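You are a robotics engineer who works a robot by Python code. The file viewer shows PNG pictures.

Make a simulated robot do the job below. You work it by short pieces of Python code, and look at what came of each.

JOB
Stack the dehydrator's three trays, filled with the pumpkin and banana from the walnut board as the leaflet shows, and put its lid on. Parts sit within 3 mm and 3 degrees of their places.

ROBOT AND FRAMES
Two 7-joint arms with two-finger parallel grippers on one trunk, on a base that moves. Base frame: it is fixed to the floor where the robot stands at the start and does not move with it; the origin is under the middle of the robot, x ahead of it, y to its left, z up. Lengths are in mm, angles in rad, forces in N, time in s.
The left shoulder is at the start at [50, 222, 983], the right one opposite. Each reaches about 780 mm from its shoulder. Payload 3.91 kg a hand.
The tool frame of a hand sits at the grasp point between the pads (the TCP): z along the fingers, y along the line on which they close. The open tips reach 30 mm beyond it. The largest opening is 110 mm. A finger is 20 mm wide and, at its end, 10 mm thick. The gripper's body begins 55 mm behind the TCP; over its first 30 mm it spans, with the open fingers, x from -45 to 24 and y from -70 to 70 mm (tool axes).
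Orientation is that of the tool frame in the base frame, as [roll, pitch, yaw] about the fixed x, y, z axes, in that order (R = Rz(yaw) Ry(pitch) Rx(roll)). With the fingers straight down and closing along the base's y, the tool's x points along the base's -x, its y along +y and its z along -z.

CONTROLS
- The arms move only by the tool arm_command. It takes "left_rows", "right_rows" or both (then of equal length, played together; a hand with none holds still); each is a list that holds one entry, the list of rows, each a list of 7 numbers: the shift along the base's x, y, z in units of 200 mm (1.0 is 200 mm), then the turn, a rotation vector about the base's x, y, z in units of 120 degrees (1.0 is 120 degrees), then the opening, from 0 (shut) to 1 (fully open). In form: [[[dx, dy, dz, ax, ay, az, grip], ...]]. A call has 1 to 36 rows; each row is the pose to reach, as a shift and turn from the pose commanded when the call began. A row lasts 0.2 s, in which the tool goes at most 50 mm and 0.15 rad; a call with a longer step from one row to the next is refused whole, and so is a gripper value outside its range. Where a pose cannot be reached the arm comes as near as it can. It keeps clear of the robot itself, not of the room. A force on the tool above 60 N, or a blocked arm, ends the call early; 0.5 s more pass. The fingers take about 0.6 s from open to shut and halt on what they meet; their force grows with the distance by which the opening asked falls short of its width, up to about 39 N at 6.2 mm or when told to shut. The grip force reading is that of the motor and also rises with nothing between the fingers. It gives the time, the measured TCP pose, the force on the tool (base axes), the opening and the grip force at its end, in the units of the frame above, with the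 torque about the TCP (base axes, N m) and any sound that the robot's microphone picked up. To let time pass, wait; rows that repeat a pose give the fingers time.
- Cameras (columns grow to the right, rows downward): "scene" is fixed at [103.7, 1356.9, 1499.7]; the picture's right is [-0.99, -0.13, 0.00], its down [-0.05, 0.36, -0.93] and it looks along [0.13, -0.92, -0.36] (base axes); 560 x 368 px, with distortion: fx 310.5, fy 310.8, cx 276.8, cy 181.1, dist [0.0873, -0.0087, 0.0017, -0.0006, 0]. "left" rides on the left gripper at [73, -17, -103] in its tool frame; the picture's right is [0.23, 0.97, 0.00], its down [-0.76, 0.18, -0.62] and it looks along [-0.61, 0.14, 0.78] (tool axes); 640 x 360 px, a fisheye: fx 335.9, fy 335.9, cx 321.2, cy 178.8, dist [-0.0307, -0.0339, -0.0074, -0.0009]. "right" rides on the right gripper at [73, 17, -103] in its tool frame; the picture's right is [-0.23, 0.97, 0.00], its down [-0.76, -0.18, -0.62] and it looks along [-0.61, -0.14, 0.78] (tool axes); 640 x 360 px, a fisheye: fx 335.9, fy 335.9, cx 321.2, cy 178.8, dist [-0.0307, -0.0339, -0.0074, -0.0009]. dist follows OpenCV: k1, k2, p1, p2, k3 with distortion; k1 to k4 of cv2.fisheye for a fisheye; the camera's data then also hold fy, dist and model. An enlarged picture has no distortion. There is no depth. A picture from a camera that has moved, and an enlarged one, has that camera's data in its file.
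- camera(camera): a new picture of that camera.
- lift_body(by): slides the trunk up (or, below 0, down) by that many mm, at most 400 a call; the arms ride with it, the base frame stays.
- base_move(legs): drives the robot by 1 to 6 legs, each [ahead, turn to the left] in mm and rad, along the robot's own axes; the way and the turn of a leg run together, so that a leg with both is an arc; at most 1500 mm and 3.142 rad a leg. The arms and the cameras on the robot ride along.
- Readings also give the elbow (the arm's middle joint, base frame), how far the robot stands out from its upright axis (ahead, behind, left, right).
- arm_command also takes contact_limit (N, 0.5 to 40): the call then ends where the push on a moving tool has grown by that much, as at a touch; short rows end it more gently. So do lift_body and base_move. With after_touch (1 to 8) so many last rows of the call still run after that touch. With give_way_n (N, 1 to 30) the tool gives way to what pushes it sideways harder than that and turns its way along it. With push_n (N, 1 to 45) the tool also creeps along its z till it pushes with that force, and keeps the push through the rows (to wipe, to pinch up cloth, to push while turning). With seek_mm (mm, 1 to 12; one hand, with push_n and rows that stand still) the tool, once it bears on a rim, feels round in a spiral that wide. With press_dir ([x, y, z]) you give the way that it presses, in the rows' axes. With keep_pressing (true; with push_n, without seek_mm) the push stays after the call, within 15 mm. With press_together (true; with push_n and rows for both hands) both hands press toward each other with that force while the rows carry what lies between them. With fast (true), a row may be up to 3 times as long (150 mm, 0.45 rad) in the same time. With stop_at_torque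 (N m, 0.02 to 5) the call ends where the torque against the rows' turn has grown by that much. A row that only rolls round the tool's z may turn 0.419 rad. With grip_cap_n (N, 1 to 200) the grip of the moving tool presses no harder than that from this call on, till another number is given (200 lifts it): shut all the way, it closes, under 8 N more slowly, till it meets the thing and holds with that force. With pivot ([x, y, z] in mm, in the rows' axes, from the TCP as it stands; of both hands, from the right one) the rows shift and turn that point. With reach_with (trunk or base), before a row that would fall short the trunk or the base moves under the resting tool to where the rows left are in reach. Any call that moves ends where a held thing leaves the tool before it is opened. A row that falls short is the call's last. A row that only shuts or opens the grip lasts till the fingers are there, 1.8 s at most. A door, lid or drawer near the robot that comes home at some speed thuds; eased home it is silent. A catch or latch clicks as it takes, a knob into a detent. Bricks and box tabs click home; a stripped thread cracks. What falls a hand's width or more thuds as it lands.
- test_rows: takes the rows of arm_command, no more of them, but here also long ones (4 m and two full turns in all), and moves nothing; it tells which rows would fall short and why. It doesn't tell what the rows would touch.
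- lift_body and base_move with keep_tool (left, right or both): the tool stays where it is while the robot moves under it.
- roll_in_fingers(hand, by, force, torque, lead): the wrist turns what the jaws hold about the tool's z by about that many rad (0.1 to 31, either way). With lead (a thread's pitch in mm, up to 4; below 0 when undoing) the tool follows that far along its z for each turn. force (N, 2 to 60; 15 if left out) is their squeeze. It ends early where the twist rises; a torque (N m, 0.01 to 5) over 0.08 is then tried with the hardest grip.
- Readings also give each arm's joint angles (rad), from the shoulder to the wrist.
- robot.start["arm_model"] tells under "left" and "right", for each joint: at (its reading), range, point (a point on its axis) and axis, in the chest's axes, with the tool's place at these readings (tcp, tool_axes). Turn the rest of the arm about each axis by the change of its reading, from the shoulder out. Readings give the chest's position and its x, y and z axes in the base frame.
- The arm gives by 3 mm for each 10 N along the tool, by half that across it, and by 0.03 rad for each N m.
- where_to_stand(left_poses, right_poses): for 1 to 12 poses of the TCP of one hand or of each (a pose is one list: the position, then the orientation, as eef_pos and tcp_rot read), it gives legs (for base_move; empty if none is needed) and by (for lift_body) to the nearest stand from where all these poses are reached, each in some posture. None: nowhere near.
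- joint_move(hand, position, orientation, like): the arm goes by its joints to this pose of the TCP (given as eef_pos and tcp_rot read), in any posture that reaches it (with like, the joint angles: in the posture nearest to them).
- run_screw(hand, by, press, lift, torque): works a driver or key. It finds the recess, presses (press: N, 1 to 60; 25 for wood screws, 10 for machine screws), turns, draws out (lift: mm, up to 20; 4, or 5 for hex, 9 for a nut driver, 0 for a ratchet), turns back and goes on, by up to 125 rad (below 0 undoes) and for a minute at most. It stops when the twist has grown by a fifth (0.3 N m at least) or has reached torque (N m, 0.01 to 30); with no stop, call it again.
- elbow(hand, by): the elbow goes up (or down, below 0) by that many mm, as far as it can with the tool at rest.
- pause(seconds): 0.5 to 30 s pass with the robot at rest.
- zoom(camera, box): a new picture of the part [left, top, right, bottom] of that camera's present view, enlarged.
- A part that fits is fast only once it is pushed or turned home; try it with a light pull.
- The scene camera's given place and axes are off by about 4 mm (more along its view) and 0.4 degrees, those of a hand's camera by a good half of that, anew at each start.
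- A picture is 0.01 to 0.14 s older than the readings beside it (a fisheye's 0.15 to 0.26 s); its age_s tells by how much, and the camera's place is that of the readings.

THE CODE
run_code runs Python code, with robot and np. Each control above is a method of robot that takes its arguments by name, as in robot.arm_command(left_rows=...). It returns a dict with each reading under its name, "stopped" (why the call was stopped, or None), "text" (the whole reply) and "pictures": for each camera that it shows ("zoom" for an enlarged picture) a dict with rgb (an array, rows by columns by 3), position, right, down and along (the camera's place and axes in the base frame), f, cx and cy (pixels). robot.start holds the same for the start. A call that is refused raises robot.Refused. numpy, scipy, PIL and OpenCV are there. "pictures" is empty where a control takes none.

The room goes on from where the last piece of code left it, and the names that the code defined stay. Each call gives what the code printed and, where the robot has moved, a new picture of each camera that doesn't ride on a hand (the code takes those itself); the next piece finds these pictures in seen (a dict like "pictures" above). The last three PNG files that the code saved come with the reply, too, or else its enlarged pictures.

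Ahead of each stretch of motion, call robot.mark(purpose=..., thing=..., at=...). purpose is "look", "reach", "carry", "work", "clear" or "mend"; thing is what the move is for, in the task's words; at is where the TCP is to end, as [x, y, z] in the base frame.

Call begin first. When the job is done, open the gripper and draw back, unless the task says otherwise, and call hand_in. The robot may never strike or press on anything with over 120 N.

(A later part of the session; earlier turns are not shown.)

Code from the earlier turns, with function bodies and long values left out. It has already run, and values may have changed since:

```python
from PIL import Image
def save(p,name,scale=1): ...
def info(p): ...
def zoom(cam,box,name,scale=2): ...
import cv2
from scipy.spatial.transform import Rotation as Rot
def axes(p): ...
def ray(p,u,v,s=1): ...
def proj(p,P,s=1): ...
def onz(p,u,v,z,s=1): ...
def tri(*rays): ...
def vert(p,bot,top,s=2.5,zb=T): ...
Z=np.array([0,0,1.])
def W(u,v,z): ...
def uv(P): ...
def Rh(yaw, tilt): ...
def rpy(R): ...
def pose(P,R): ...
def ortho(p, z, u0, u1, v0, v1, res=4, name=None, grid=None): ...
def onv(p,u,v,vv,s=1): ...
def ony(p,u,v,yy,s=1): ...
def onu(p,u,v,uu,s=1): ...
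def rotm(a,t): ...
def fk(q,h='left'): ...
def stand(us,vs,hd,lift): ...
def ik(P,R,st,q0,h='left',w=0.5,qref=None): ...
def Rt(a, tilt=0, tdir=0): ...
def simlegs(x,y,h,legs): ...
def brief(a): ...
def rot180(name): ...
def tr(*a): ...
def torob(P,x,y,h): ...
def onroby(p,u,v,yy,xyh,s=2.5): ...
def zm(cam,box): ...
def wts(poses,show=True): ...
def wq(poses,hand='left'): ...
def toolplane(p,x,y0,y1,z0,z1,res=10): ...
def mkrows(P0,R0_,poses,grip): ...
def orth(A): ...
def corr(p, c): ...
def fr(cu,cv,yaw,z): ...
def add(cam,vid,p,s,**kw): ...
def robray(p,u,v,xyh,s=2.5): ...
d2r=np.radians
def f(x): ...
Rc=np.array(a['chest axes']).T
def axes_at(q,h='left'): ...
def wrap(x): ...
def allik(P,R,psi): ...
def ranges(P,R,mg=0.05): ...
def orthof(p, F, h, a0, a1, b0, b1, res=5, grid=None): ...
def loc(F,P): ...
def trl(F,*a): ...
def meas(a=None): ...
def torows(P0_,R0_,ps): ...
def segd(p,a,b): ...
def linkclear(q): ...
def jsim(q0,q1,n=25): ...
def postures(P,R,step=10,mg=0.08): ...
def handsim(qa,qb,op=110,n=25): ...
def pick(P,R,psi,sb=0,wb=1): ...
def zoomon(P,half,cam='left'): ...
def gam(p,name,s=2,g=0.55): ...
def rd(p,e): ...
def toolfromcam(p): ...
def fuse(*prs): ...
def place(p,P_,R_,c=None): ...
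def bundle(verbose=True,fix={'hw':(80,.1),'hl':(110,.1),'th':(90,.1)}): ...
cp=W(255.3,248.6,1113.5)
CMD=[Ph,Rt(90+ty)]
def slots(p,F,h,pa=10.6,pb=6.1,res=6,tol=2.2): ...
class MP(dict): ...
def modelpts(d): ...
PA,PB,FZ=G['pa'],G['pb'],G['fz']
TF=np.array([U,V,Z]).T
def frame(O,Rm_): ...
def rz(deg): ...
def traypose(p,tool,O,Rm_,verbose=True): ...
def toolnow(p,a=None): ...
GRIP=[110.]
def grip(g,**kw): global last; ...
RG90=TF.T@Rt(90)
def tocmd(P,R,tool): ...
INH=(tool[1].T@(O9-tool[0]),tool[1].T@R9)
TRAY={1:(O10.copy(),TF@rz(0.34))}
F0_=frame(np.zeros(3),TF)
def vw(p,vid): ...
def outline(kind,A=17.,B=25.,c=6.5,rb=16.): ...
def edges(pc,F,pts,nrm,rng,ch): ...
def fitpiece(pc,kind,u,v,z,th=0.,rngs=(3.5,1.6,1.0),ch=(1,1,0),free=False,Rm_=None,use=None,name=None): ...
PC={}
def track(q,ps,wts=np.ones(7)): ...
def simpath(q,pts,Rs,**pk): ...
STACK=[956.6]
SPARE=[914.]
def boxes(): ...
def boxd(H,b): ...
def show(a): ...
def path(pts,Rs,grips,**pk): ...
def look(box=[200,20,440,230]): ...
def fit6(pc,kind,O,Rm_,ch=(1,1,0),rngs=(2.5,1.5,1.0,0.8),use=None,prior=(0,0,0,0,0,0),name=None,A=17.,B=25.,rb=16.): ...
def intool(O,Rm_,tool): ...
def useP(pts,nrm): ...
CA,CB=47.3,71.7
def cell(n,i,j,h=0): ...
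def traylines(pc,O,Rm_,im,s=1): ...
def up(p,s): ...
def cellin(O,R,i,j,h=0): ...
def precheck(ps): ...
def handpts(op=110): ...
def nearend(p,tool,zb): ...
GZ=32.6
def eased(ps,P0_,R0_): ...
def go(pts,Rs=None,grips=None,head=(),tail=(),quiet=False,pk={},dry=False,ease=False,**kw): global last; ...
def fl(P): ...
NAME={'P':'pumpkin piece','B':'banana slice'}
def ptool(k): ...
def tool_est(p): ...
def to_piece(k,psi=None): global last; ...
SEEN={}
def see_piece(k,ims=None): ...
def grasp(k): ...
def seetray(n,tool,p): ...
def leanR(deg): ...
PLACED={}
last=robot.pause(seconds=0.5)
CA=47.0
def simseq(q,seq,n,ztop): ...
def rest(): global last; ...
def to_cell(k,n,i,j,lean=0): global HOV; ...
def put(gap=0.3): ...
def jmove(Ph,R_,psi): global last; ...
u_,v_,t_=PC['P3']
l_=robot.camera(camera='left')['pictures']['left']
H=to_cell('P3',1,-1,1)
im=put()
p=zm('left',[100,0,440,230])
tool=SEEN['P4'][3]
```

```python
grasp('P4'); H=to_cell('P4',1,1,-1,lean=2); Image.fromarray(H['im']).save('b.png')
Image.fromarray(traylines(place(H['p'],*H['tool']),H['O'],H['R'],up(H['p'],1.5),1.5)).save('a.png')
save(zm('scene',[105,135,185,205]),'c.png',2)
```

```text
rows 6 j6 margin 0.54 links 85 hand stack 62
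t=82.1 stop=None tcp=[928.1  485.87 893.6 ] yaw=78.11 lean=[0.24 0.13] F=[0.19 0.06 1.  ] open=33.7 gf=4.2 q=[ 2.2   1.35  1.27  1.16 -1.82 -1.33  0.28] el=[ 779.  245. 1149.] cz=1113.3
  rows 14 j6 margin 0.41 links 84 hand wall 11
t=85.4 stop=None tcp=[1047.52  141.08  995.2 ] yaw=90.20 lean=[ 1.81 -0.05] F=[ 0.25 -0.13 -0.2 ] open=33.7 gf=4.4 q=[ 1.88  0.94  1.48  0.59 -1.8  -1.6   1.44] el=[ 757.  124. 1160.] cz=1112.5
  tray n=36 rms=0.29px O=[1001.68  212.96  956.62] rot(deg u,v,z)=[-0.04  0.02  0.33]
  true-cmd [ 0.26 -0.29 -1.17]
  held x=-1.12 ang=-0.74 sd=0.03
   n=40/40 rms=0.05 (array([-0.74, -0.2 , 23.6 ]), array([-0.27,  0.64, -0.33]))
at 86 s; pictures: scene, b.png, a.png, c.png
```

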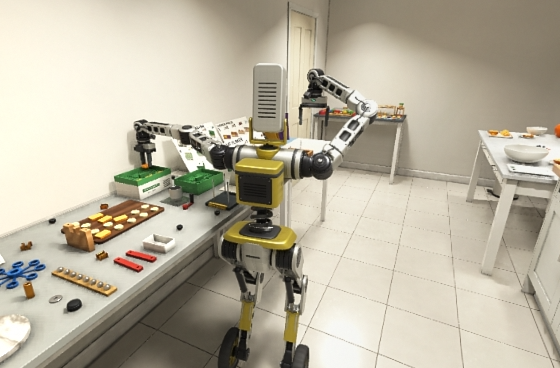

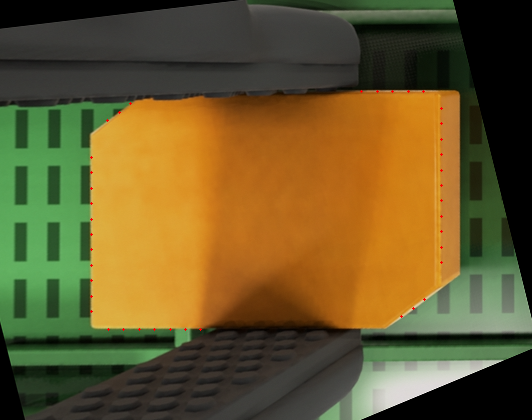

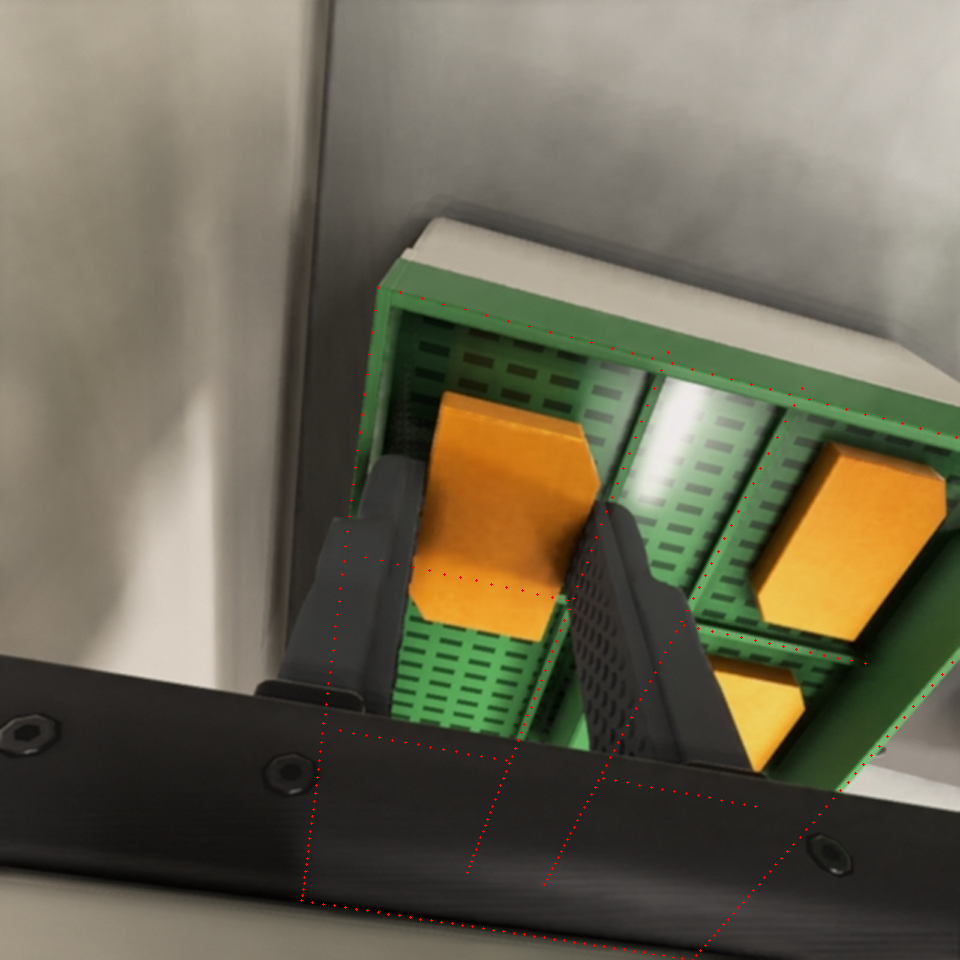

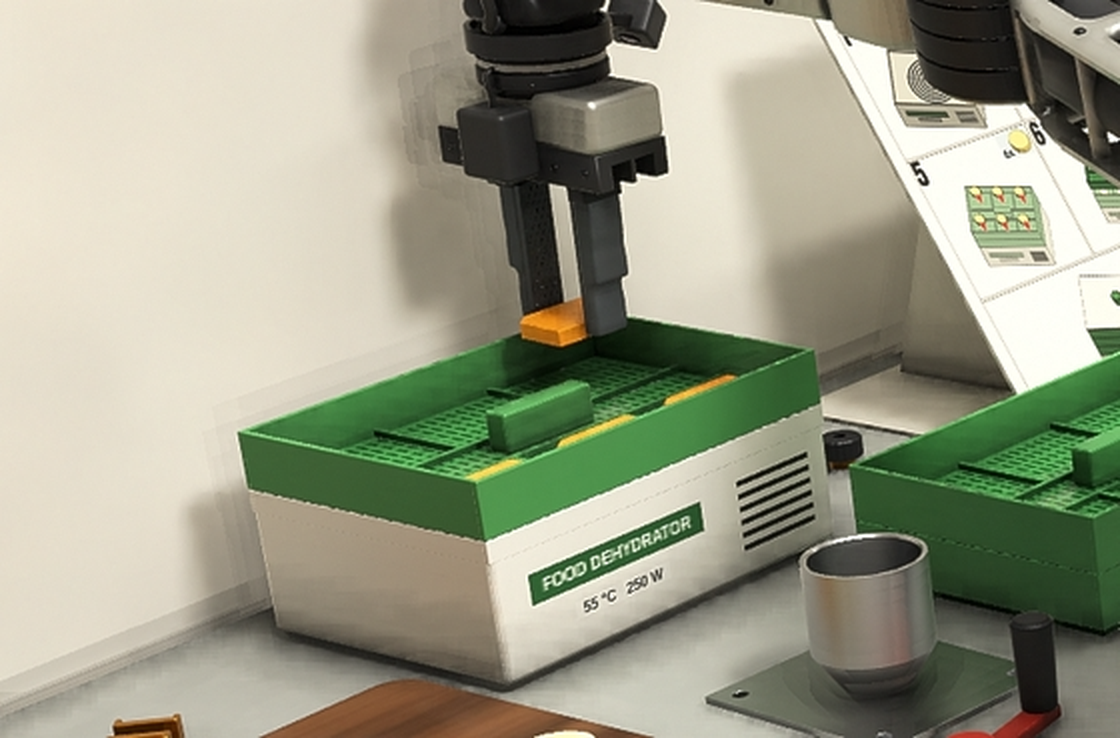

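```python
def traybox(i): return [140,0,500,250] if i<0 else [215,0,560,250]
def check_placed(H):
    k=H['k']
    p=zm('left',traybox(H['i'])); tool=tool_est(p)
    try: O,R=seetray(H['n'],tool,p); print('  true-cmd',uv(tool[0]-(O-TRAY[H['n']][0])-CMD[0]))
    except Exception as e: print('  slot fit failed',repr(e)); O,R=TRAY[H['n']]
    p2=zm('left',[255,60,405,195]); ims=[]; pc=place(p2,*tool); C=cellin(O,R,H['i'],H['j'],9 if k[0]=='P' else THB)
    if k[0]=='P': O_,Rp,inf=fit6(pc,'P',C,R,name=ims,ch=(2,0,-1),prior=(0,0,100,3000,3000,0))
    else: O_,Rp,inf=fit6(pc,'B',C,R,name=ims,ch=(1,0,0.3),prior=(0,0,100,3000,3000,3000),rb=16.3)
    e=R.T@(O_-C); print(f"  {k} in tray {H['n']} cell {H['i']},{H['j']}: error a={e[0]:.2f} b={e[1]:.2f} turn={np.degrees(Rot.from_matrix(R.T@Rp).as_rotvec()[2]):.2f}",inf,' tool above floor',round((R.T@(tool[0]-O))[2]-FZ,2))
    PLACED[k]=(H['n'],H['i'],H['j'],e,ims[0]); return ims[0]
def put(gap=0.3):
    H=HOV; k=H['k']; Rreal=leanR(H['lean'])@H['R']@RG90
    Preal=cellin(H['O'],H['R'],H['i'],H['j'],gap+17*np.sin(d2r(H['lean'])))-Rreal@H['held']
    Pc,Rcm=tocmd(Preal,Rreal,H['tool']); w=last['left_opening']
    a=go([Pc+Z*26,Pc],[Rcm,Rcm],pk=dict(blend=4,vmax=12,acc=6)); assert not a['stopped'] and np.linalg.norm(a['left_ft_force'])<8
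    robot.mark(purpose='clear',thing=NAME[k[0]],at=fl(CMD[0]))
    grip(w+3.7)
    return check_placed(H)
_tc=to_cell
def to_cell(k,n,i,j,lean=0):
    global HOV
    Rc_=leanR(lean)@TRAY[n][1]@RG90; tip=cell(n,i,j); zt=STACK[0]+50; c0=uv(CMD[0])
    Pf=tip-Rc_[:,2]*GZ; Ph=Pf.copy(); Ph[2]=STACK[0]+39+17*np.sin(d2r(lean)); h=uv(Ph)
    robot.mark(purpose='carry',thing=NAME[k[0]],at=fl(Pf))
    far=np.hypot(max(0,921-c0[0]),max(0,c0[1]-325))
    a=go([W(c0[0],c0[1],zt),W(h[0],h[1],zt-5),Ph],[CMD[1],Rc_,Rc_],pk=dict(blend=[float(np.clip(far-35,25,110)),25],vmax=44,acc=12))
    assert not a['stopped'] and a['left_opening']>29
    rest()
    return see_cell(k,n,i,j,lean)
def see_cell(k,n,i,j,lean):
    global HOV
    p=zm('left',traybox(i)); tool=tool_est(p); O,R=seetray(n,tool,p); print('  true-cmd',uv(tool[0]-(O-TRAY[n][0])-CMD[0]))
    p2=zm('left',[260,70,400,190]); ims=[]
    if k[0]=='P':
        x,ang,sd=nearend(p2,tool,GZ); held=np.array([x,0,GZ]); print(f'  held x={x:.2f} ang={ang:.2f} sd={sd:.2f}'); assert abs(x)<3 and abs(ang)<2.5
        O_,Rp,inf=fit6(place(p2,*tool),'P',tool[0]+tool[1]@np.array([x,0,GZ-9]),tool[1]@RG90.T,name=ims,use=useP,ch=(2,0,-1),prior=(0,0,100,0,0,0)); print('  ',inf,intool(O_,Rp,tool))
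        held[0]=0.5*(x+intool(O_,Rp,tool)[0][0])
    else:
        held=heldbanana(k,p2,ims)
    HOV=dict(k=k,n=n,i=i,j=j,lean=lean,tool=tool,O=O,R=R,held=held,im=ims[0],p=p)
    return HOV
im=put(); Image.fromarray(im).save('b.png')
to_piece('P5'); Image.fromarray(SEEN['P5'][4]).save('c.png')
```

```text
rows 5 j6 margin 0.42 links 82 hand wall 11
t=87.1 stop=None tcp=[1047.56  141.93  965.6 ] yaw=90.60 lean=[2.32 0.2 ] F=[0.22 0.28 0.6 ] open=33.7 gf=4.4 q=[ 1.82  0.92  1.58  0.66 -1.82 -1.52  1.42] el=[ 750.  116. 1152.] cz=1111.6
t=87.7 stop=None tcp=[1047.59  142.15  965.5 ] yaw=90.60 lean=[2.32 0.2 ] F=[ 0.41 -0.29 -0.1 ] open=37.5 gf=0.1 q=[ 1.82  0.92  1.58  0.66 -1.82 -1.52  1.42] el=[ 750.  116. 1152.] cz=1111.6
  tray n=29 rms=0.30px O=[1001.18  213.23  956.58] rot(deg u,v,z)=[-0.24 -0.03  0.25]
  true-cmd [ 0.41  0.52 -0.56]
  P4 in tray 1 cell 1,-1: error a=0.25 b=0.86 turn=-0.33 n=53/64 rms=0.19  tool above floor 33.79
  rows 18 j6 margin 0.36 links 83 hand wall 11
t=91.5 stop=None tcp=[872.85 548.38 938.9 ] yaw=94.90 lean=[ 0.04 -0.11] F=[0.51 0.06 0.4 ] open=42.6 gf=0.0 q=[ 2.3   1.46  0.89  1.23 -1.65 -1.55  0.35] el=[ 777.  273. 1135.] cz=1112.1
  tool-cmd [ 0.47 -0.4  -0.21]
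  P5 at 872.06 547.16 5.06 {'n': 58, 'of': 58, 'rms': 0.04, 'grow': array([-0.02, -0.17])}
at 92 s; pictures: scene, b.png, c.png
```

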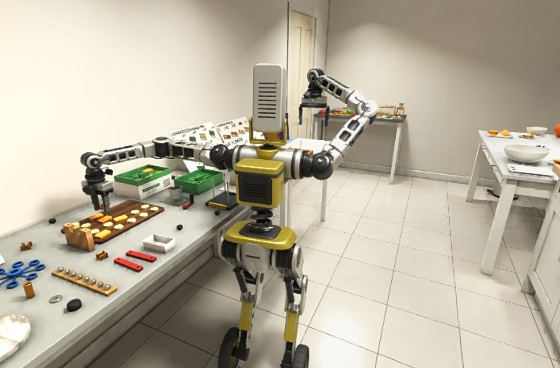

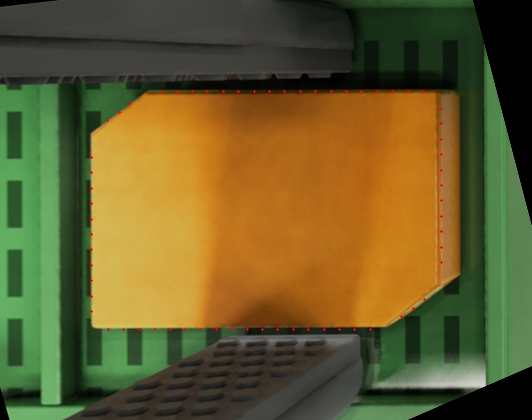

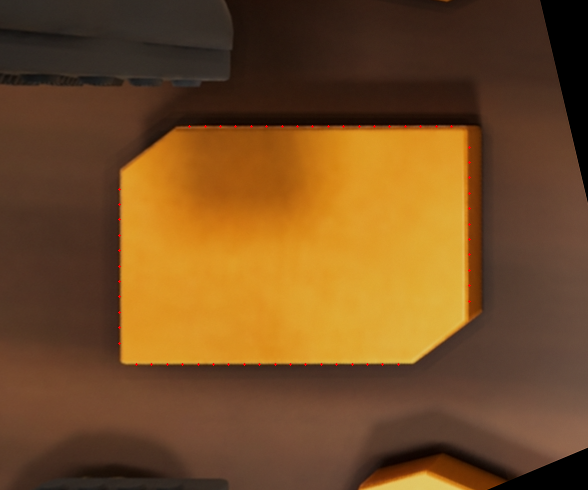

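```python
grasp('P5'); H=to_cell('P5',1,1,0,lean=1.5); im=put(gap=0.1)
to_piece('P6')
Image.fromarray(np.hstack([H['im'],im])).save('b.png'); Image.fromarray(SEEN['P6'][4]).save('c.png')
```

```text
rows 6 j6 margin 0.48 links 85 hand block 105
t=93.8 stop=None tcp=[870.4  546.85 893.9 ] yaw=95.41 lean=[ 0.03 -0.11] F=[0.04 1.17 1.  ] open=33.7 gf=3.5 q=[ 2.35  1.47  1.    1.24 -1.71 -1.4   0.36] el=[ 777.  279. 1131.] cz=1112.1
  rows 14 j6 margin 0.38 links 85 hand wall 10
t=97.0 stop=None tcp=[1048.4   214.56  996.  ] yaw=90.49 lean=[ 1.12 -0.11] F=[-0.03 -0.22 -0.7 ] open=33.7 gf=3.6 q=[ 1.99  1.02  1.46  0.67 -1.89 -1.57  1.29] el=[ 762.  148. 1172.] cz=1114.2
  tray n=56 rms=0.38px O=[1001.88  213.19  956.17] rot(deg u,v,z)=[-0.14 -0.18  0.27]
  true-cmd [ 0.45  0.96 -0.39]
  held x=-1.51 ang=-0.42 sd=0.03
   n=36/40 rms=0.07 (array([-1.1 , -0.16, 23.6 ]), array([-0.11,  0.14, -0.19]))
  rows 5 j6 margin 0.45 links 84 hand wall 11
t=98.8 stop=None tcp=[1047.97  210.01  964.5 ] yaw=90.54 lean=[1.64 0.19] F=[0.35 0.53 0.  ] open=33.7 gf=3.9 q=[ 1.89  1.    1.55  0.73 -1.87 -1.5   1.26] el=[ 762.  142. 1162.] cz=1114.2
t=99.1 stop=None tcp=[1048.06  209.73  964.6 ] yaw=89.97 lean=[1.75 0.17] F=[ 0.06 -0.19 -0.4 ] open=37.7 gf=0.1 q=[ 1.89  1.    1.55  0.73 -1.87 -1.5   1.26] el=[ 762.  142. 1162.] cz=1114.2
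  tray n=42 rms=0.45px O=[1001.62  212.81  955.98] rot(deg u,v,z)=[-0.3  -0.17 -0.05]
  true-cmd [ 0.52 -0.07 -0.11]
  P5 in tray 1 cell 1,0: error a=0.05 b=-0.73 turn=-0.44 n=64/64 rms=0.20  tool above floor 33.42
  rows 16 j6 margin 0.26 links 84 hand wall 11
t=102.5 stop=None tcp=[929.02 548.77 937.8 ] yaw=84.07 lean=[-0.15 -0.04] F=[ 0.5  -0.26  0.  ] open=42.6 gf=0.1 q=[ 2.48  1.61  0.52  0.89 -1.46 -1.66  0.4 ] el=[ 772.  306. 1105.] cz=1111.7
  tool-cmd [ 1.12  0.2  -0.54]
  P6 at 927.71 546.36 -6.08 {'n': 58, 'of': 58, 'rms': 0.04, 'grow': array([ 0.01, -0.12])}
at 103 s; pictures: scene, b.png, c.png
```

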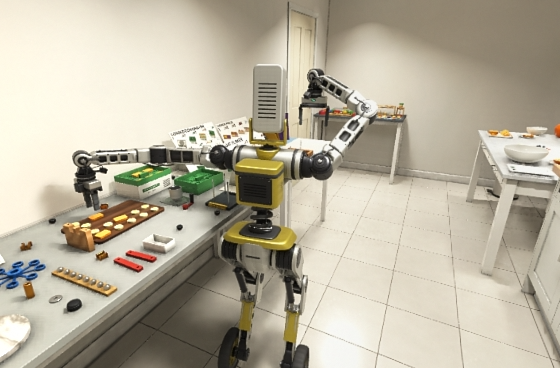

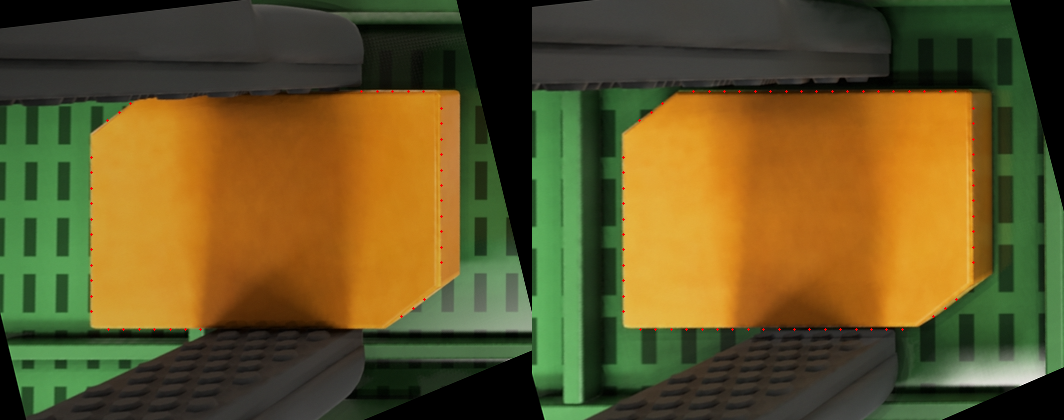

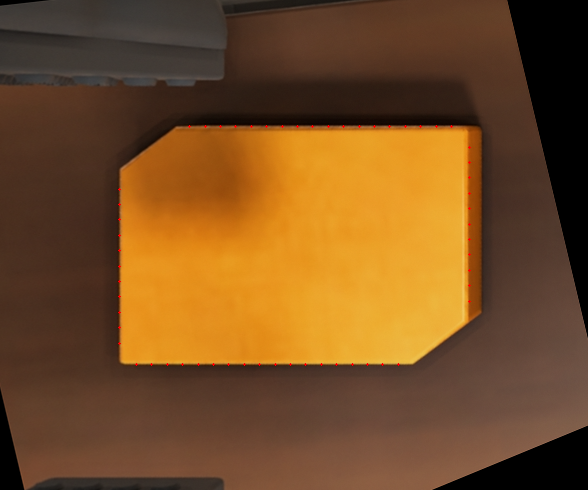

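```python
grasp('P6'); H=to_cell('P6',1,1,1,lean=1.5); im=put(gap=0.1)
Image.fromarray(np.hstack([H['im'],im])).save('b.png')
l_=robot.camera(camera='left')['pictures']['left']; save(l_,'a.png',2)
```

```text
rows 6 j1 margin 0.35 links 84 hand block 118
t=104.8 stop=None tcp=[926.75 546.67 894.5 ] yaw=84.07 lean=[-0.15 -0.04] F=[0.23 0.6  0.5 ] open=33.7 gf=3.8 q=[ 2.6   1.59  0.62  0.91 -1.61 -1.5   0.4 ] el=[ 772.  302. 1107.] cz=1111.7
  rows 12 j6 margin 0.33 links 84 hand wall 11
t=107.7 stop=None tcp=[1046.99  284.37  995.6 ] yaw=90.14 lean=[1.52 0.18] F=[ 0.04  0.85 -0.1 ] open=33.7 gf=3.7 q=[ 2.14  1.13  1.34  0.66 -1.94 -1.56  1.17] el=[ 770.  191. 1177.] cz=1111.2
  tray n=30 rms=0.37px O=[1001.9   212.82  956.33] rot(deg u,v,z)=[-0.   -0.13  0.39]
  true-cmd [-0.27  0.4  -0.66]
  held x=-0.67 ang=0.16 sd=0.05
   n=40/40 rms=0.07 (array([-0.3 , -0.14, 23.6 ]), array([ 0.1 , -0.03,  0.15]))
  rows 5 j6 margin 0.46 links 85 hand wall 11
t=109.4 stop=None tcp=[1046.82  283.58  964.6 ] yaw=90.60 lean=[ 1.64 -0.21] F=[-0.86 -0.28 -0.6 ] open=33.8 gf=4.2 q=[ 2.05  1.13  1.46  0.71 -1.93 -1.49  1.15] el=[ 771.  181. 1165.] cz=1111.2
t=110.0 stop=None tcp=[1046.89  283.71  964.5 ] yaw=90.60 lean=[ 1.64 -0.21] F=[-0.04 -0.85  0.6 ] open=37.8 gf=0.1 q=[ 2.05  1.13  1.46  0.71 -1.93 -1.49  1.15] el=[ 771.  181. 1165.] cz=1111.2
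  tray n=22 rms=0.47px O=[1001.81  212.77  957.11] rot(deg u,v,z)=[ 0.1  -0.22  0.31]
  true-cmd [-0.08  0.34 -0.99]
  P6 in tray 1 cell 1,1: error a=-0.09 b=-0.59 turn=0.15 n=64/64 rms=0.21  tool above floor 32.6
at 110 s; pictures: scene, b.png, a.png
```

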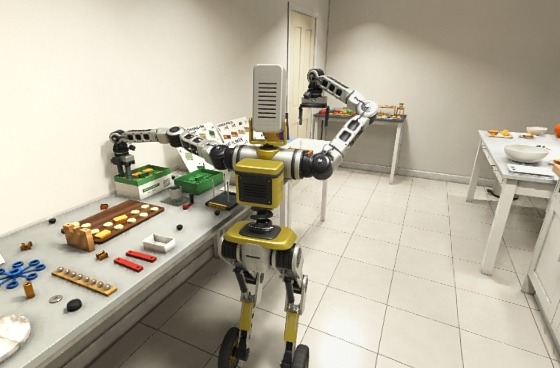

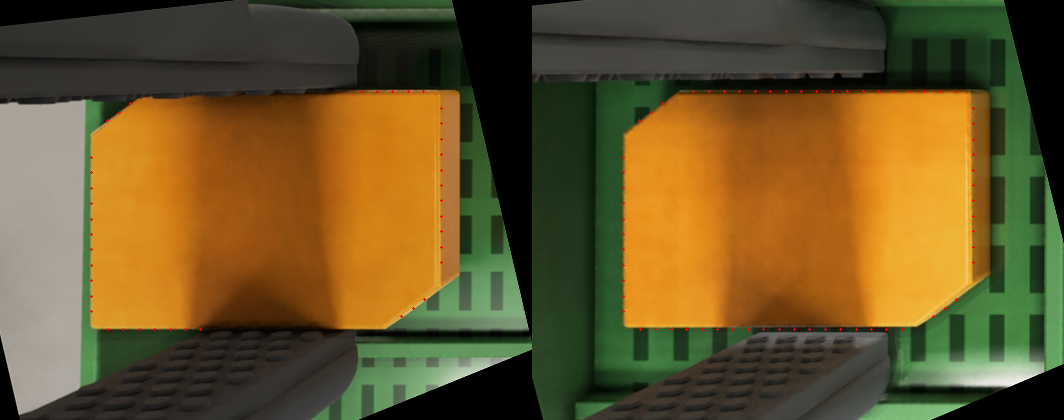

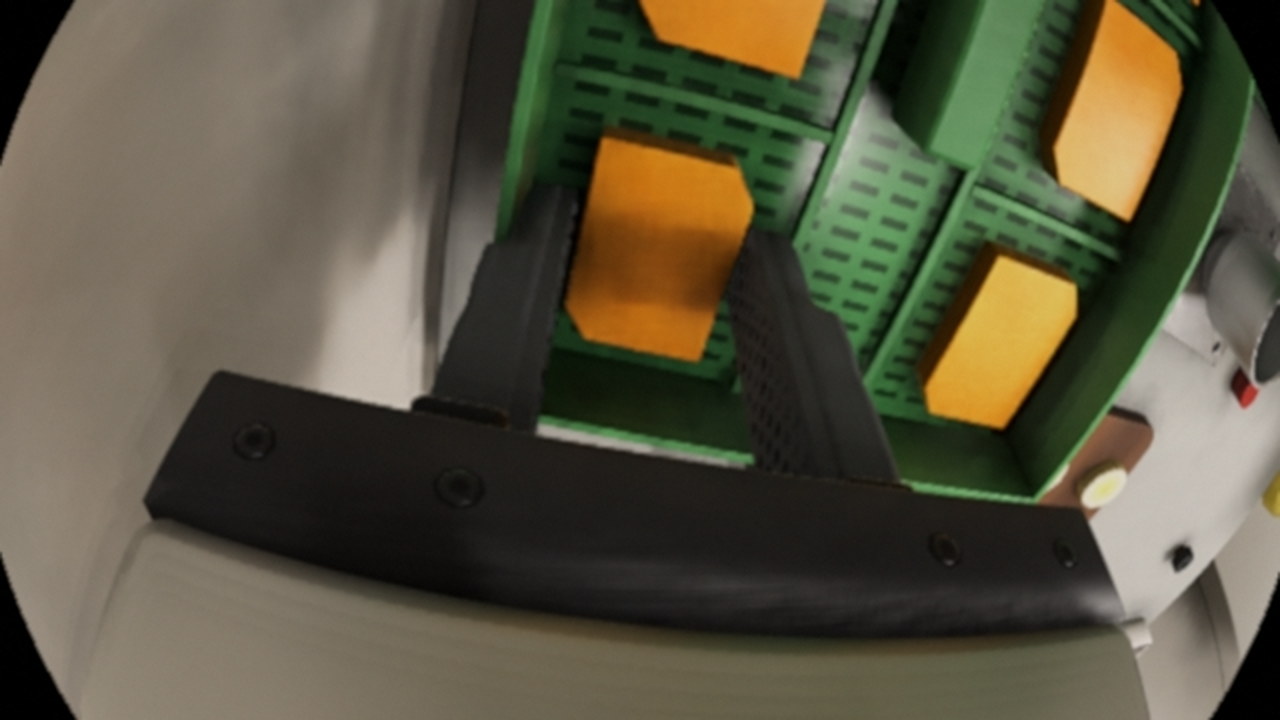

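```python
robot.mark(purpose='reach',thing='second tray',at=fl(W(785,35.7,925.5)))
a=go([CMD[0]+Z*50,W(985,205,1055)],[CMD[1],Rt(90)],[GRIP[0],26],pk=dict(blend=20,vmax=36,acc=11),ease=True,grip_cap_n=25)
def survey(n,kinds,name='a.png'):
    p=zm('left',[120,0,520,230]); tool=tool_est(p); O,R=seetray(n,tool,p); pc=place(p,*tool); out={}
    for (i,j),kd in kinds.items():
        C=cellin(O,R,i,j,9 if kd=='P' else THB)
        if kd=='P': O_,Rp,inf=fit6(pc,'P',C,R,ch=(2,0,-1),prior=(0,0,100,3000,3000,0))
        else: O_,Rp,inf=fit6(pc,'B',C,R,ch=(1,0,0.3),prior=(0,0,100,3000,3000,3000),rb=16.3)
        e=R.T@(O_-C); print(f"  cell {i},{j} {kd}: a={e[0]:.2f} b={e[1]:.2f} turn={np.degrees(Rot.from_matrix(R.T@Rp).as_rotvec()[2]):.2f}",inf)
    im=orthof(pc,frame(O,R),FZ+9,-90,90,-120,120,5)
    for i in (-1,1):
        for j in (-1,0,1): cv2.drawMarker(im,(int((120-j*CB)*5),int((90-i*CA)*5)),(255,0,0),cv2.MARKER_CROSS,20,1)
    Image.fromarray(im).save(name)
survey(1,{(i,j):'P' for i in (-1,1) for j in (-1,0,1)})
qa=np.array(last['left_joint angles'])
for psi in (-45,-35,-28):
    Ph=W(785,35.7,990); q=pick(Ph,Rt(88.6),psi); print(psi,q,jsim(qa,q)[0],handsim(qa,q,26),simpath(q,[Ph,W(785,35.7,925)],[Rt(88.6)]*2))
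```

```text
rows 10 j6 margin 0.37 links 80 hand wall 11
t=112.1 stop=None tcp=[ 983.66  206.17 1055.2 ] yaw=90.20 lean=[-0.03 -0.  ] F=[ 0.22 -0.35  0.2 ] open=25.4 gf=0.1 q=[ 2.1   0.73  1.34  1.1  -1.98 -1.62  1.1 ] el=[ 721.   91. 1222.] cz=1111.7
  tray n=37 rms=0.33px O=[1000.65  212.53  956.4 ] rot(deg u,v,z)=[-0.03 -0.32  0.29]
  cell -1,-1 P: a=-0.50 b=0.80 turn=-0.01 n=63/64 rms=0.18
  cell -1,0 P: a=-1.12 b=-0.62 turn=0.71 n=58/64 rms=0.18
  cell -1,1 P: a=-0.38 b=0.26 turn=0.08 n=43/64 rms=0.22
  cell 1,-1 P: a=0.16 b=1.15 turn=0.13 n=56/64 rms=0.13
  cell 1,0 P: a=-0.04 b=-0.59 turn=-0.02 n=58/64 rms=0.17
  cell 1,1 P: a=-0.14 b=-0.54 turn=0.62 n=48/64 rms=0.16
-45 [ 2.3  -0.03  1.96  1.92 -2.23 -1.07  1.39] {'dev': 35, 'sink': 0, 'clear': 74, 'elmin': 1222, 'umax': 985} {'wall': 1044, 'leaf': 95, 'zmin': 960} (array([ 2.22,  0.05,  2.08,  1.95, -2.1 , -0.91,  1.32]), {'margin': 'j2:0.38', 'clear': 53, 'elz': 1286, 'step': np.float64(0.03)})
-35 [ 2.43  0.03  2.06  1.92 -2.38 -0.96  1.51] {'dev': 30, 'sink': 0, 'clear': 79, 'elmin': 1222, 'umax': 985} {'wall': 1044, 'leaf': 93, 'zmin': 960} (array([ 2.34,  0.13,  2.18,  1.95, -2.28, -0.78,  1.44]), {'margin': 'j3:0.39', 'clear': 67, 'elz': 1312, 'step': np.float64(0.04)})
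-28 [ 2.52  0.08  2.13  1.92 -2.51 -0.9   1.6 ] {'dev': 27, 'sink': 0, 'clear': 81, 'elmin': 1222, 'umax': 985} {'wall': 1044, 'leaf': 91, 'zmin': 960} (array([ 2.43,  0.19,  2.24,  1.95, -2.43, -0.71,  1.55]), {'margin': 'j3:0.33', 'clear': 75, 'elz': 1326, 'step': np.float64(0.04)})
at 112 s; pictures: scene, a.png
```

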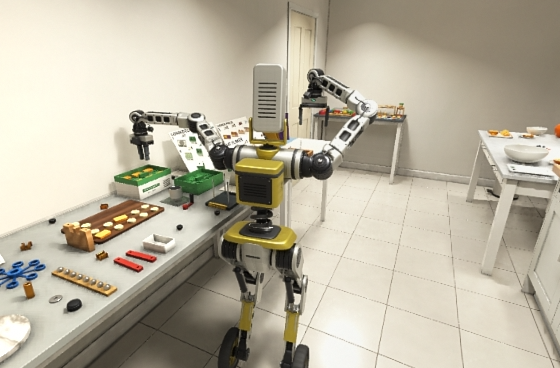

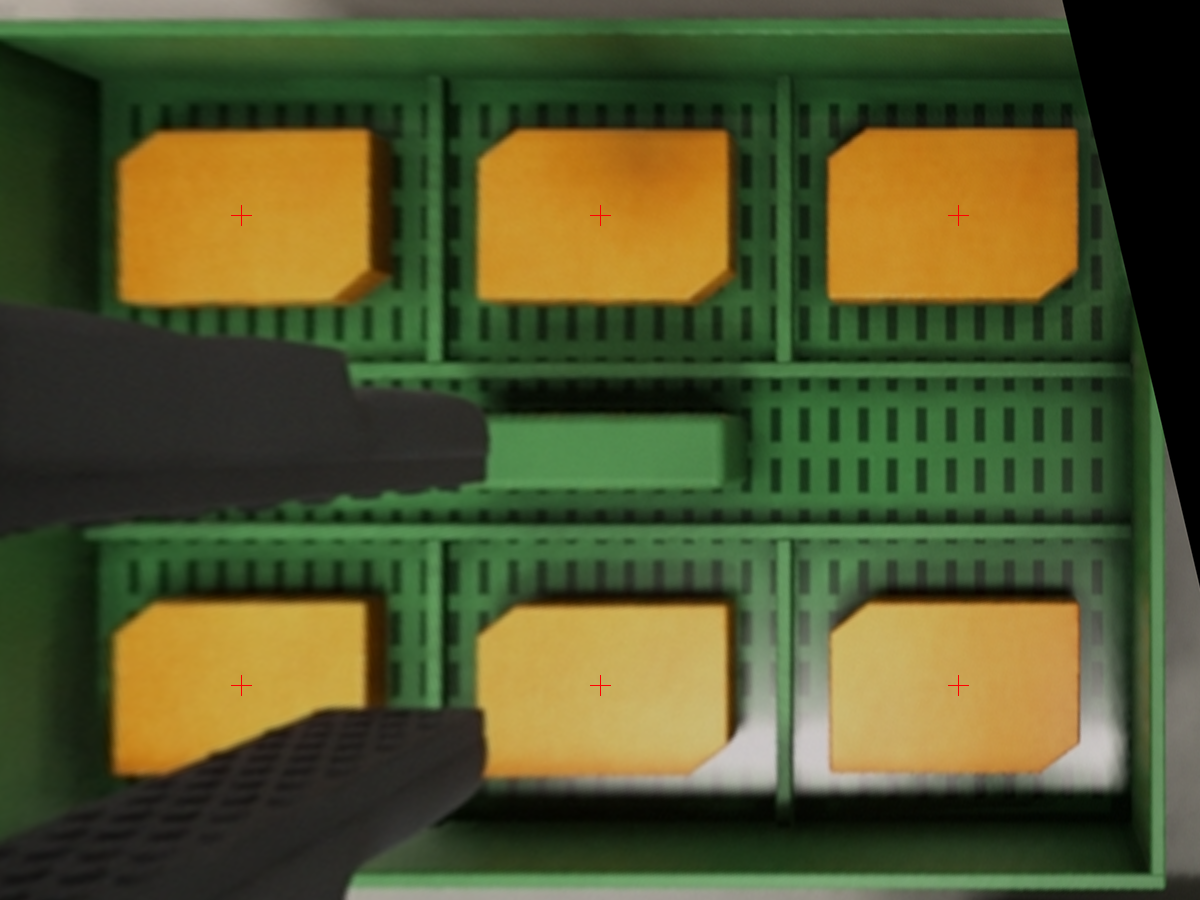

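```python
def fetch_tray(zrim,psi,yaw=-1.4):
    global INH
    jmove(W(785,35.7,zrim+66),Rt(90+yaw),psi); rest()
    p=zm('left',[140,0,500,250]); tool=tool_est(p); TRAY[0]=(W(785,35.9,zrim),TF@rz(yaw)); O,R=seetray(0,tool,p)
    Image.fromarray(traylines(place(p,*tool),O,R,up(p,1.5),1.5)).save('a.png')
    return tool,O,R
def grip_tray(tool,O,R):
    global INH
    Pg,Rg=tocmd(O+Z*11.5,TF@rz(np.degrees(Rot.from_matrix(TF.T@R).as_rotvec()[2]))@RG90,tool)
    a=go([Pg+Z*20,Pg],[Rg,Rg],[26,26],tail=[0],pk=dict(vmax=18,acc=9),grip_cap_n=25); assert not a['stopped'] and 12.5<a['left_opening']<14.5
    p=zm('left',[140,0,500,250]); tool=tool_est(p); O8,R8=traypose(p,tool,O,R); INH=(tool[1].T@(O8-tool[0]),tool[1].T@R8)
    print('  in tool',INH[0],np.degrees(Rot.from_matrix(INH[1]@RG90).as_rotvec())); assert np.abs(INH[0]-[0,0,11.5]).max()<2
t_,O,R=fetch_tray(913.9,-40)
grip_tray(t_,O,R)
```

```text
{'dev': 33, 'sink': 0, 'clear': 76, 'elmin': 1222, 'umax': 985} {'wall': 1044, 'leaf': 92, 'zmin': 950} boxes 25
t=114.2 stop=None tcp=[784.73  36.43 980.9 ] yaw=88.65 lean=[-0.03  0.06] F=[ 0.44 -0.07 -0.2 ] open=25.4 gf=0.0 q=[ 2.28 -0.02  1.97  1.93 -2.19 -1.06  1.37] el=[ 530.    3. 1304.] cz=1114.0
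  tray n=213 rms=0.17px O=[784.91  35.76 914.62] rot(deg u,v,z)=[-0.07  0.05 -1.4 ]
  rows 6 j2 margin 0.38 links 49 hand spare 67
t=116.8 stop=None tcp=[785.26  35.76 926.4 ] yaw=88.65 lean=[-0.09 -0.06] F=[-0.66  0.73  0.8 ] open=13.7 gf=23.0 q=[ 2.21  0.05  2.08  1.95 -2.09 -0.93  1.31] el=[ 551.   -3. 1283.] cz=1113.7
  tray n=170 rms=0.20px O=[784.91  36.07 914.46] rot(deg u,v,z)=[-0.07  0.01 -1.38]
  in tool [-0.63 -0.31 11.24] [ 0.03  0.03 -0.02]
at 117 s; pictures: scene, a.png
```

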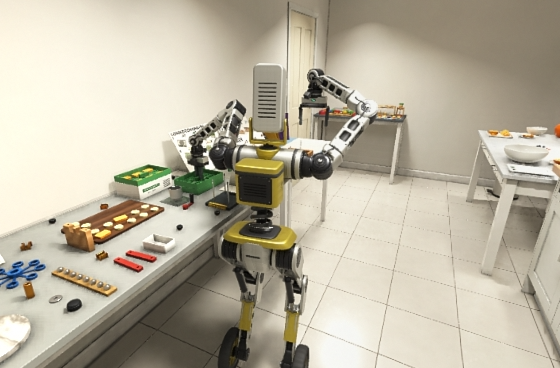

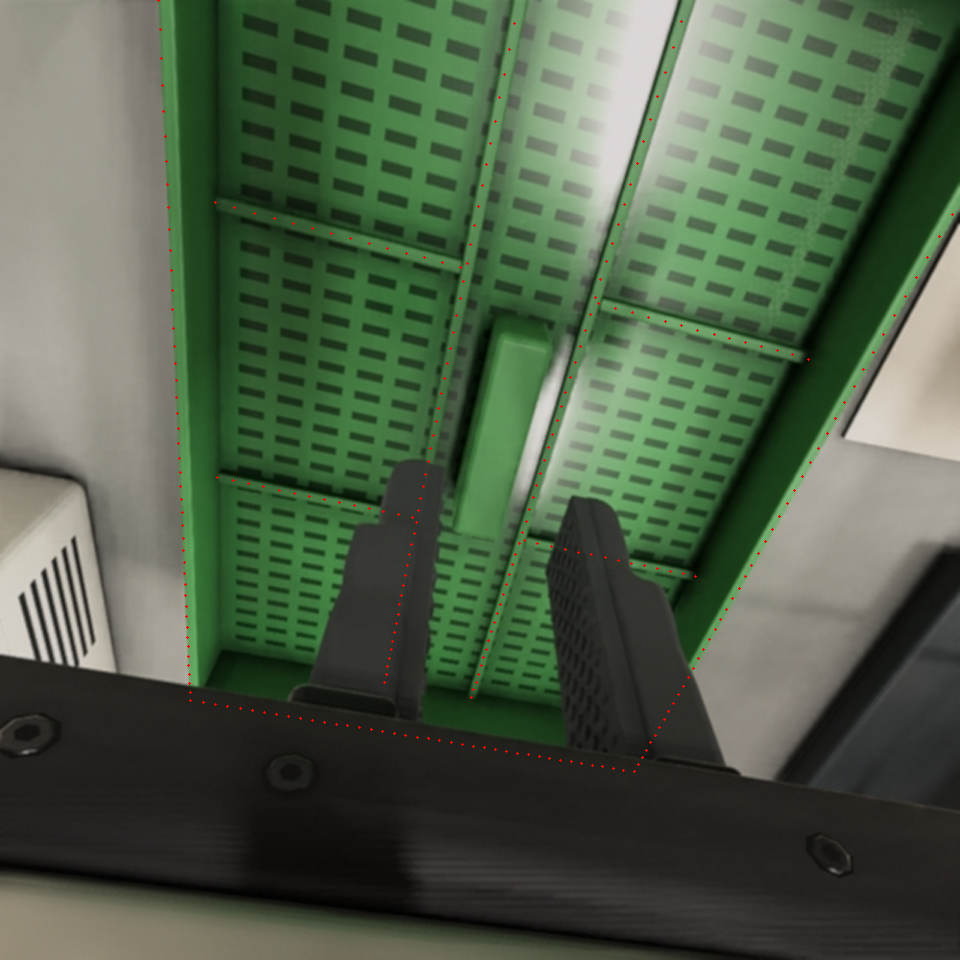

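```python
import time
ps_=robot.camera(camera='scene')['pictures']['scene']; save(ps_,'a.png',2)
pl=robot.camera(camera='left')['pictures']['left']; save(pl,'b.png',1.5)
z=zm('scene',[100,130,240,230]); save(z,'c.png')
O1,R1=TRAY[1]; Og=O1+Z*30.0; Rgoal=R1@INH[1].T; Pseat=Og-Rgoal@INH[0]; print(uv(Pseat))
c0=uv(CMD[0]); zs=uv(Pseat)[2]
go([W(c0[0],c0[1],1038),W(850,150,1040),W(932,213,zs+35)],[CMD[1],CMD[1],Rgoal],pk=dict(blend=[35,50],vmax=34,acc=9),ease=True,dry=True)
```

```text
[1001.5   212.66  997.34]
rows 16 j2 margin 0.34 links 52 hand spare 71
[[ 784.62   35.52  930.38    0.  ]
 [ 784.62   35.52  943.1     0.  ]
 [ 784.62   35.52  964.28    0.  ]
 [ 784.62   35.52  993.9     0.  ]
 [ 787.51   40.57 1025.81    0.  ]
 [ 801.9    65.77 1038.53    0.  ]
 [ 818.26   94.42 1039.03    0.  ]
 [ 835.22  122.7  1039.37    0.  ]
 [ 855.42  148.72 1038.81    0.  ]
 [ 878.87  171.73 1037.24    0.  ]
 [ 901.97  189.93 1035.14    0.  ]
 [ 918.66  202.75 1033.59    0.  ]
 [ 928.66  210.44 1032.65    0.  ]
 [ 931.17  212.36 1032.42    0.  ]
 [ 931.87  212.9  1032.35    0.  ]
 [ 932.    213.   1032.34    0.  ]]
at 117 s; pictures: scene, a.png, b.png, c.png
```

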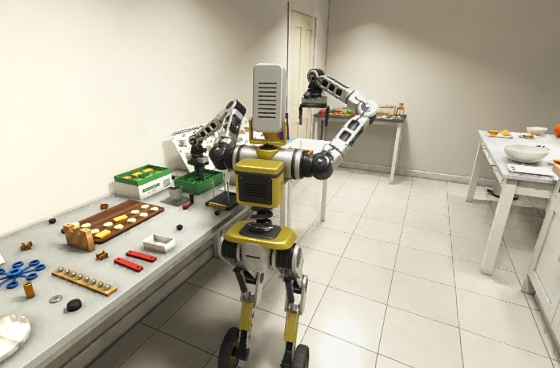

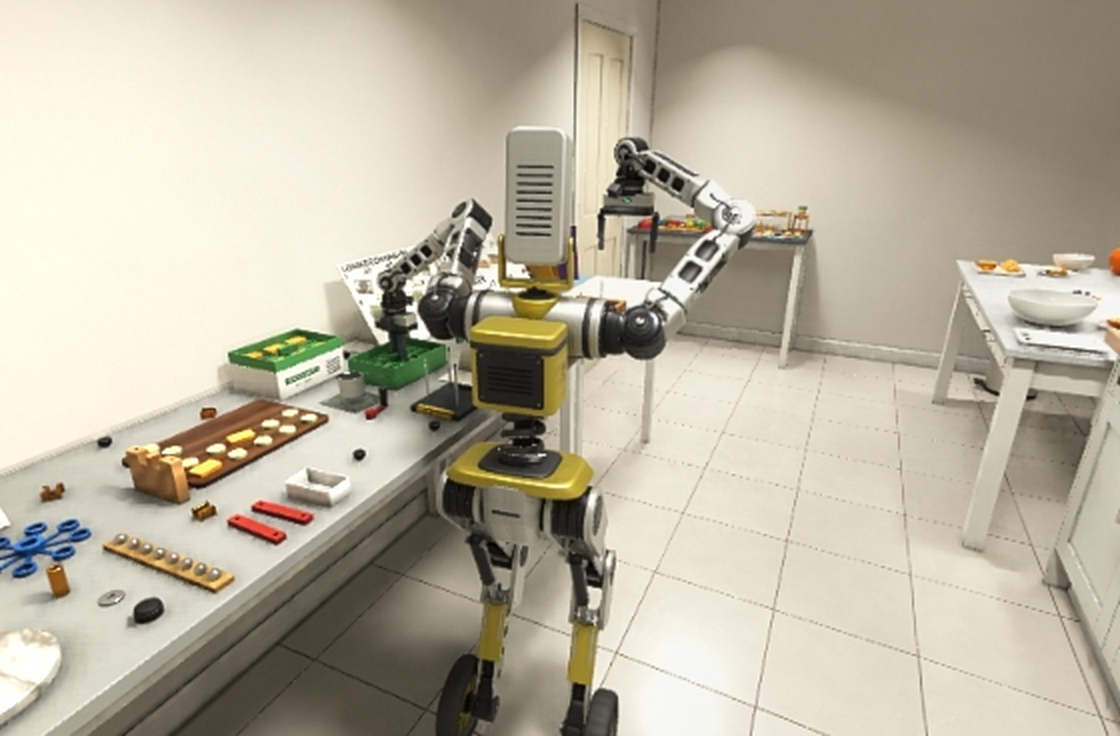

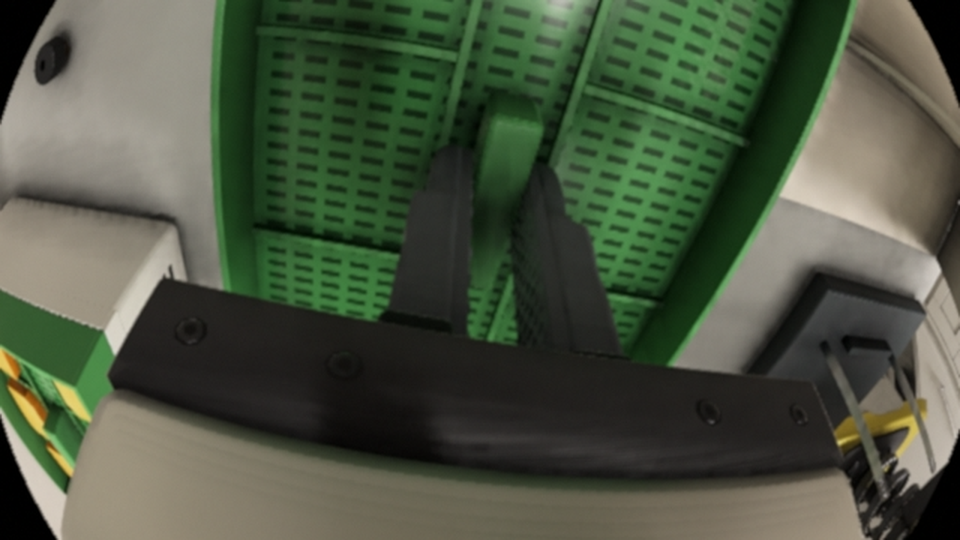

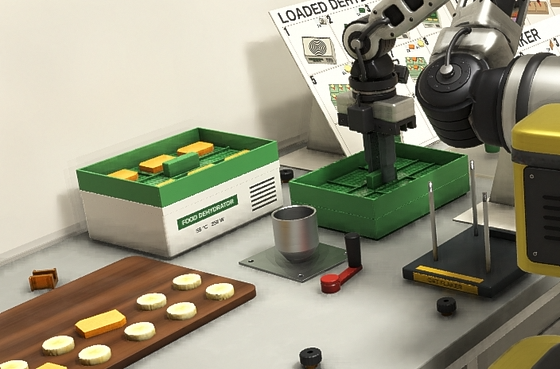

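```python
robot.mark(purpose='carry',thing='second tray',at=fl(Pseat))
a=go([W(c0[0],c0[1],1038),W(850,150,1040),W(932,213,zs+35)],[CMD[1],CMD[1],Rgoal],pk=dict(blend=[35,50],vmax=34,acc=9),ease=True)
rest(); print(uv(last['left_ft_force']))
SPARE[0]=884.
pl=robot.camera(camera='left')['pictures']['left']; save(pl,'a.png',2)
p=zm('left',[140,0,500,250]); tool=tool_est(p); print('tool-cmd',uv(tool[0]-CMD[0]))
O8,R8=traypose(p,tool,tool[0]+tool[1]@INH[0],tool[1]@INH[1]); INH2=(tool[1].T@(O8-tool[0]),tool[1].T@R8); print(INH2[0],np.degrees(Rot.from_matrix(INH2[1]@RG90).as_rotvec()))
pz=zm('left',[0,0,220,260]); save(pz,'b.png',2)
save(zm('scene',[100,130,240,230]),'c.png')
```

```text
rows 16 j2 margin 0.34 links 52 hand spare 71
t=120.1 stop=None tcp=[ 932.16  213.48 1032.7 ] yaw=90.26 lean=[-0.09  0.06] F=[-0.47  0.16 -2.1 ] open=13.6 gf=22.2 q=[ 2.49  0.55  1.59  1.45 -2.45 -1.22  1.16] el=[ 676.  115. 1308.] cz=1113.6
[ 0.85 -0.36 -2.5 ]
tool-cmd [ 0.82  0.15 -0.18]
  tray n=171 rms=0.31px O=[ 933.12  213.75 1020.96] rot(deg u,v,z)=[-0.01  0.06  0.29]
[-0.59 -0.32 11.2 ] [ 0.01  0.03 -0.02]
at 121 s; pictures: scene, a.png, b.png, c.png
```

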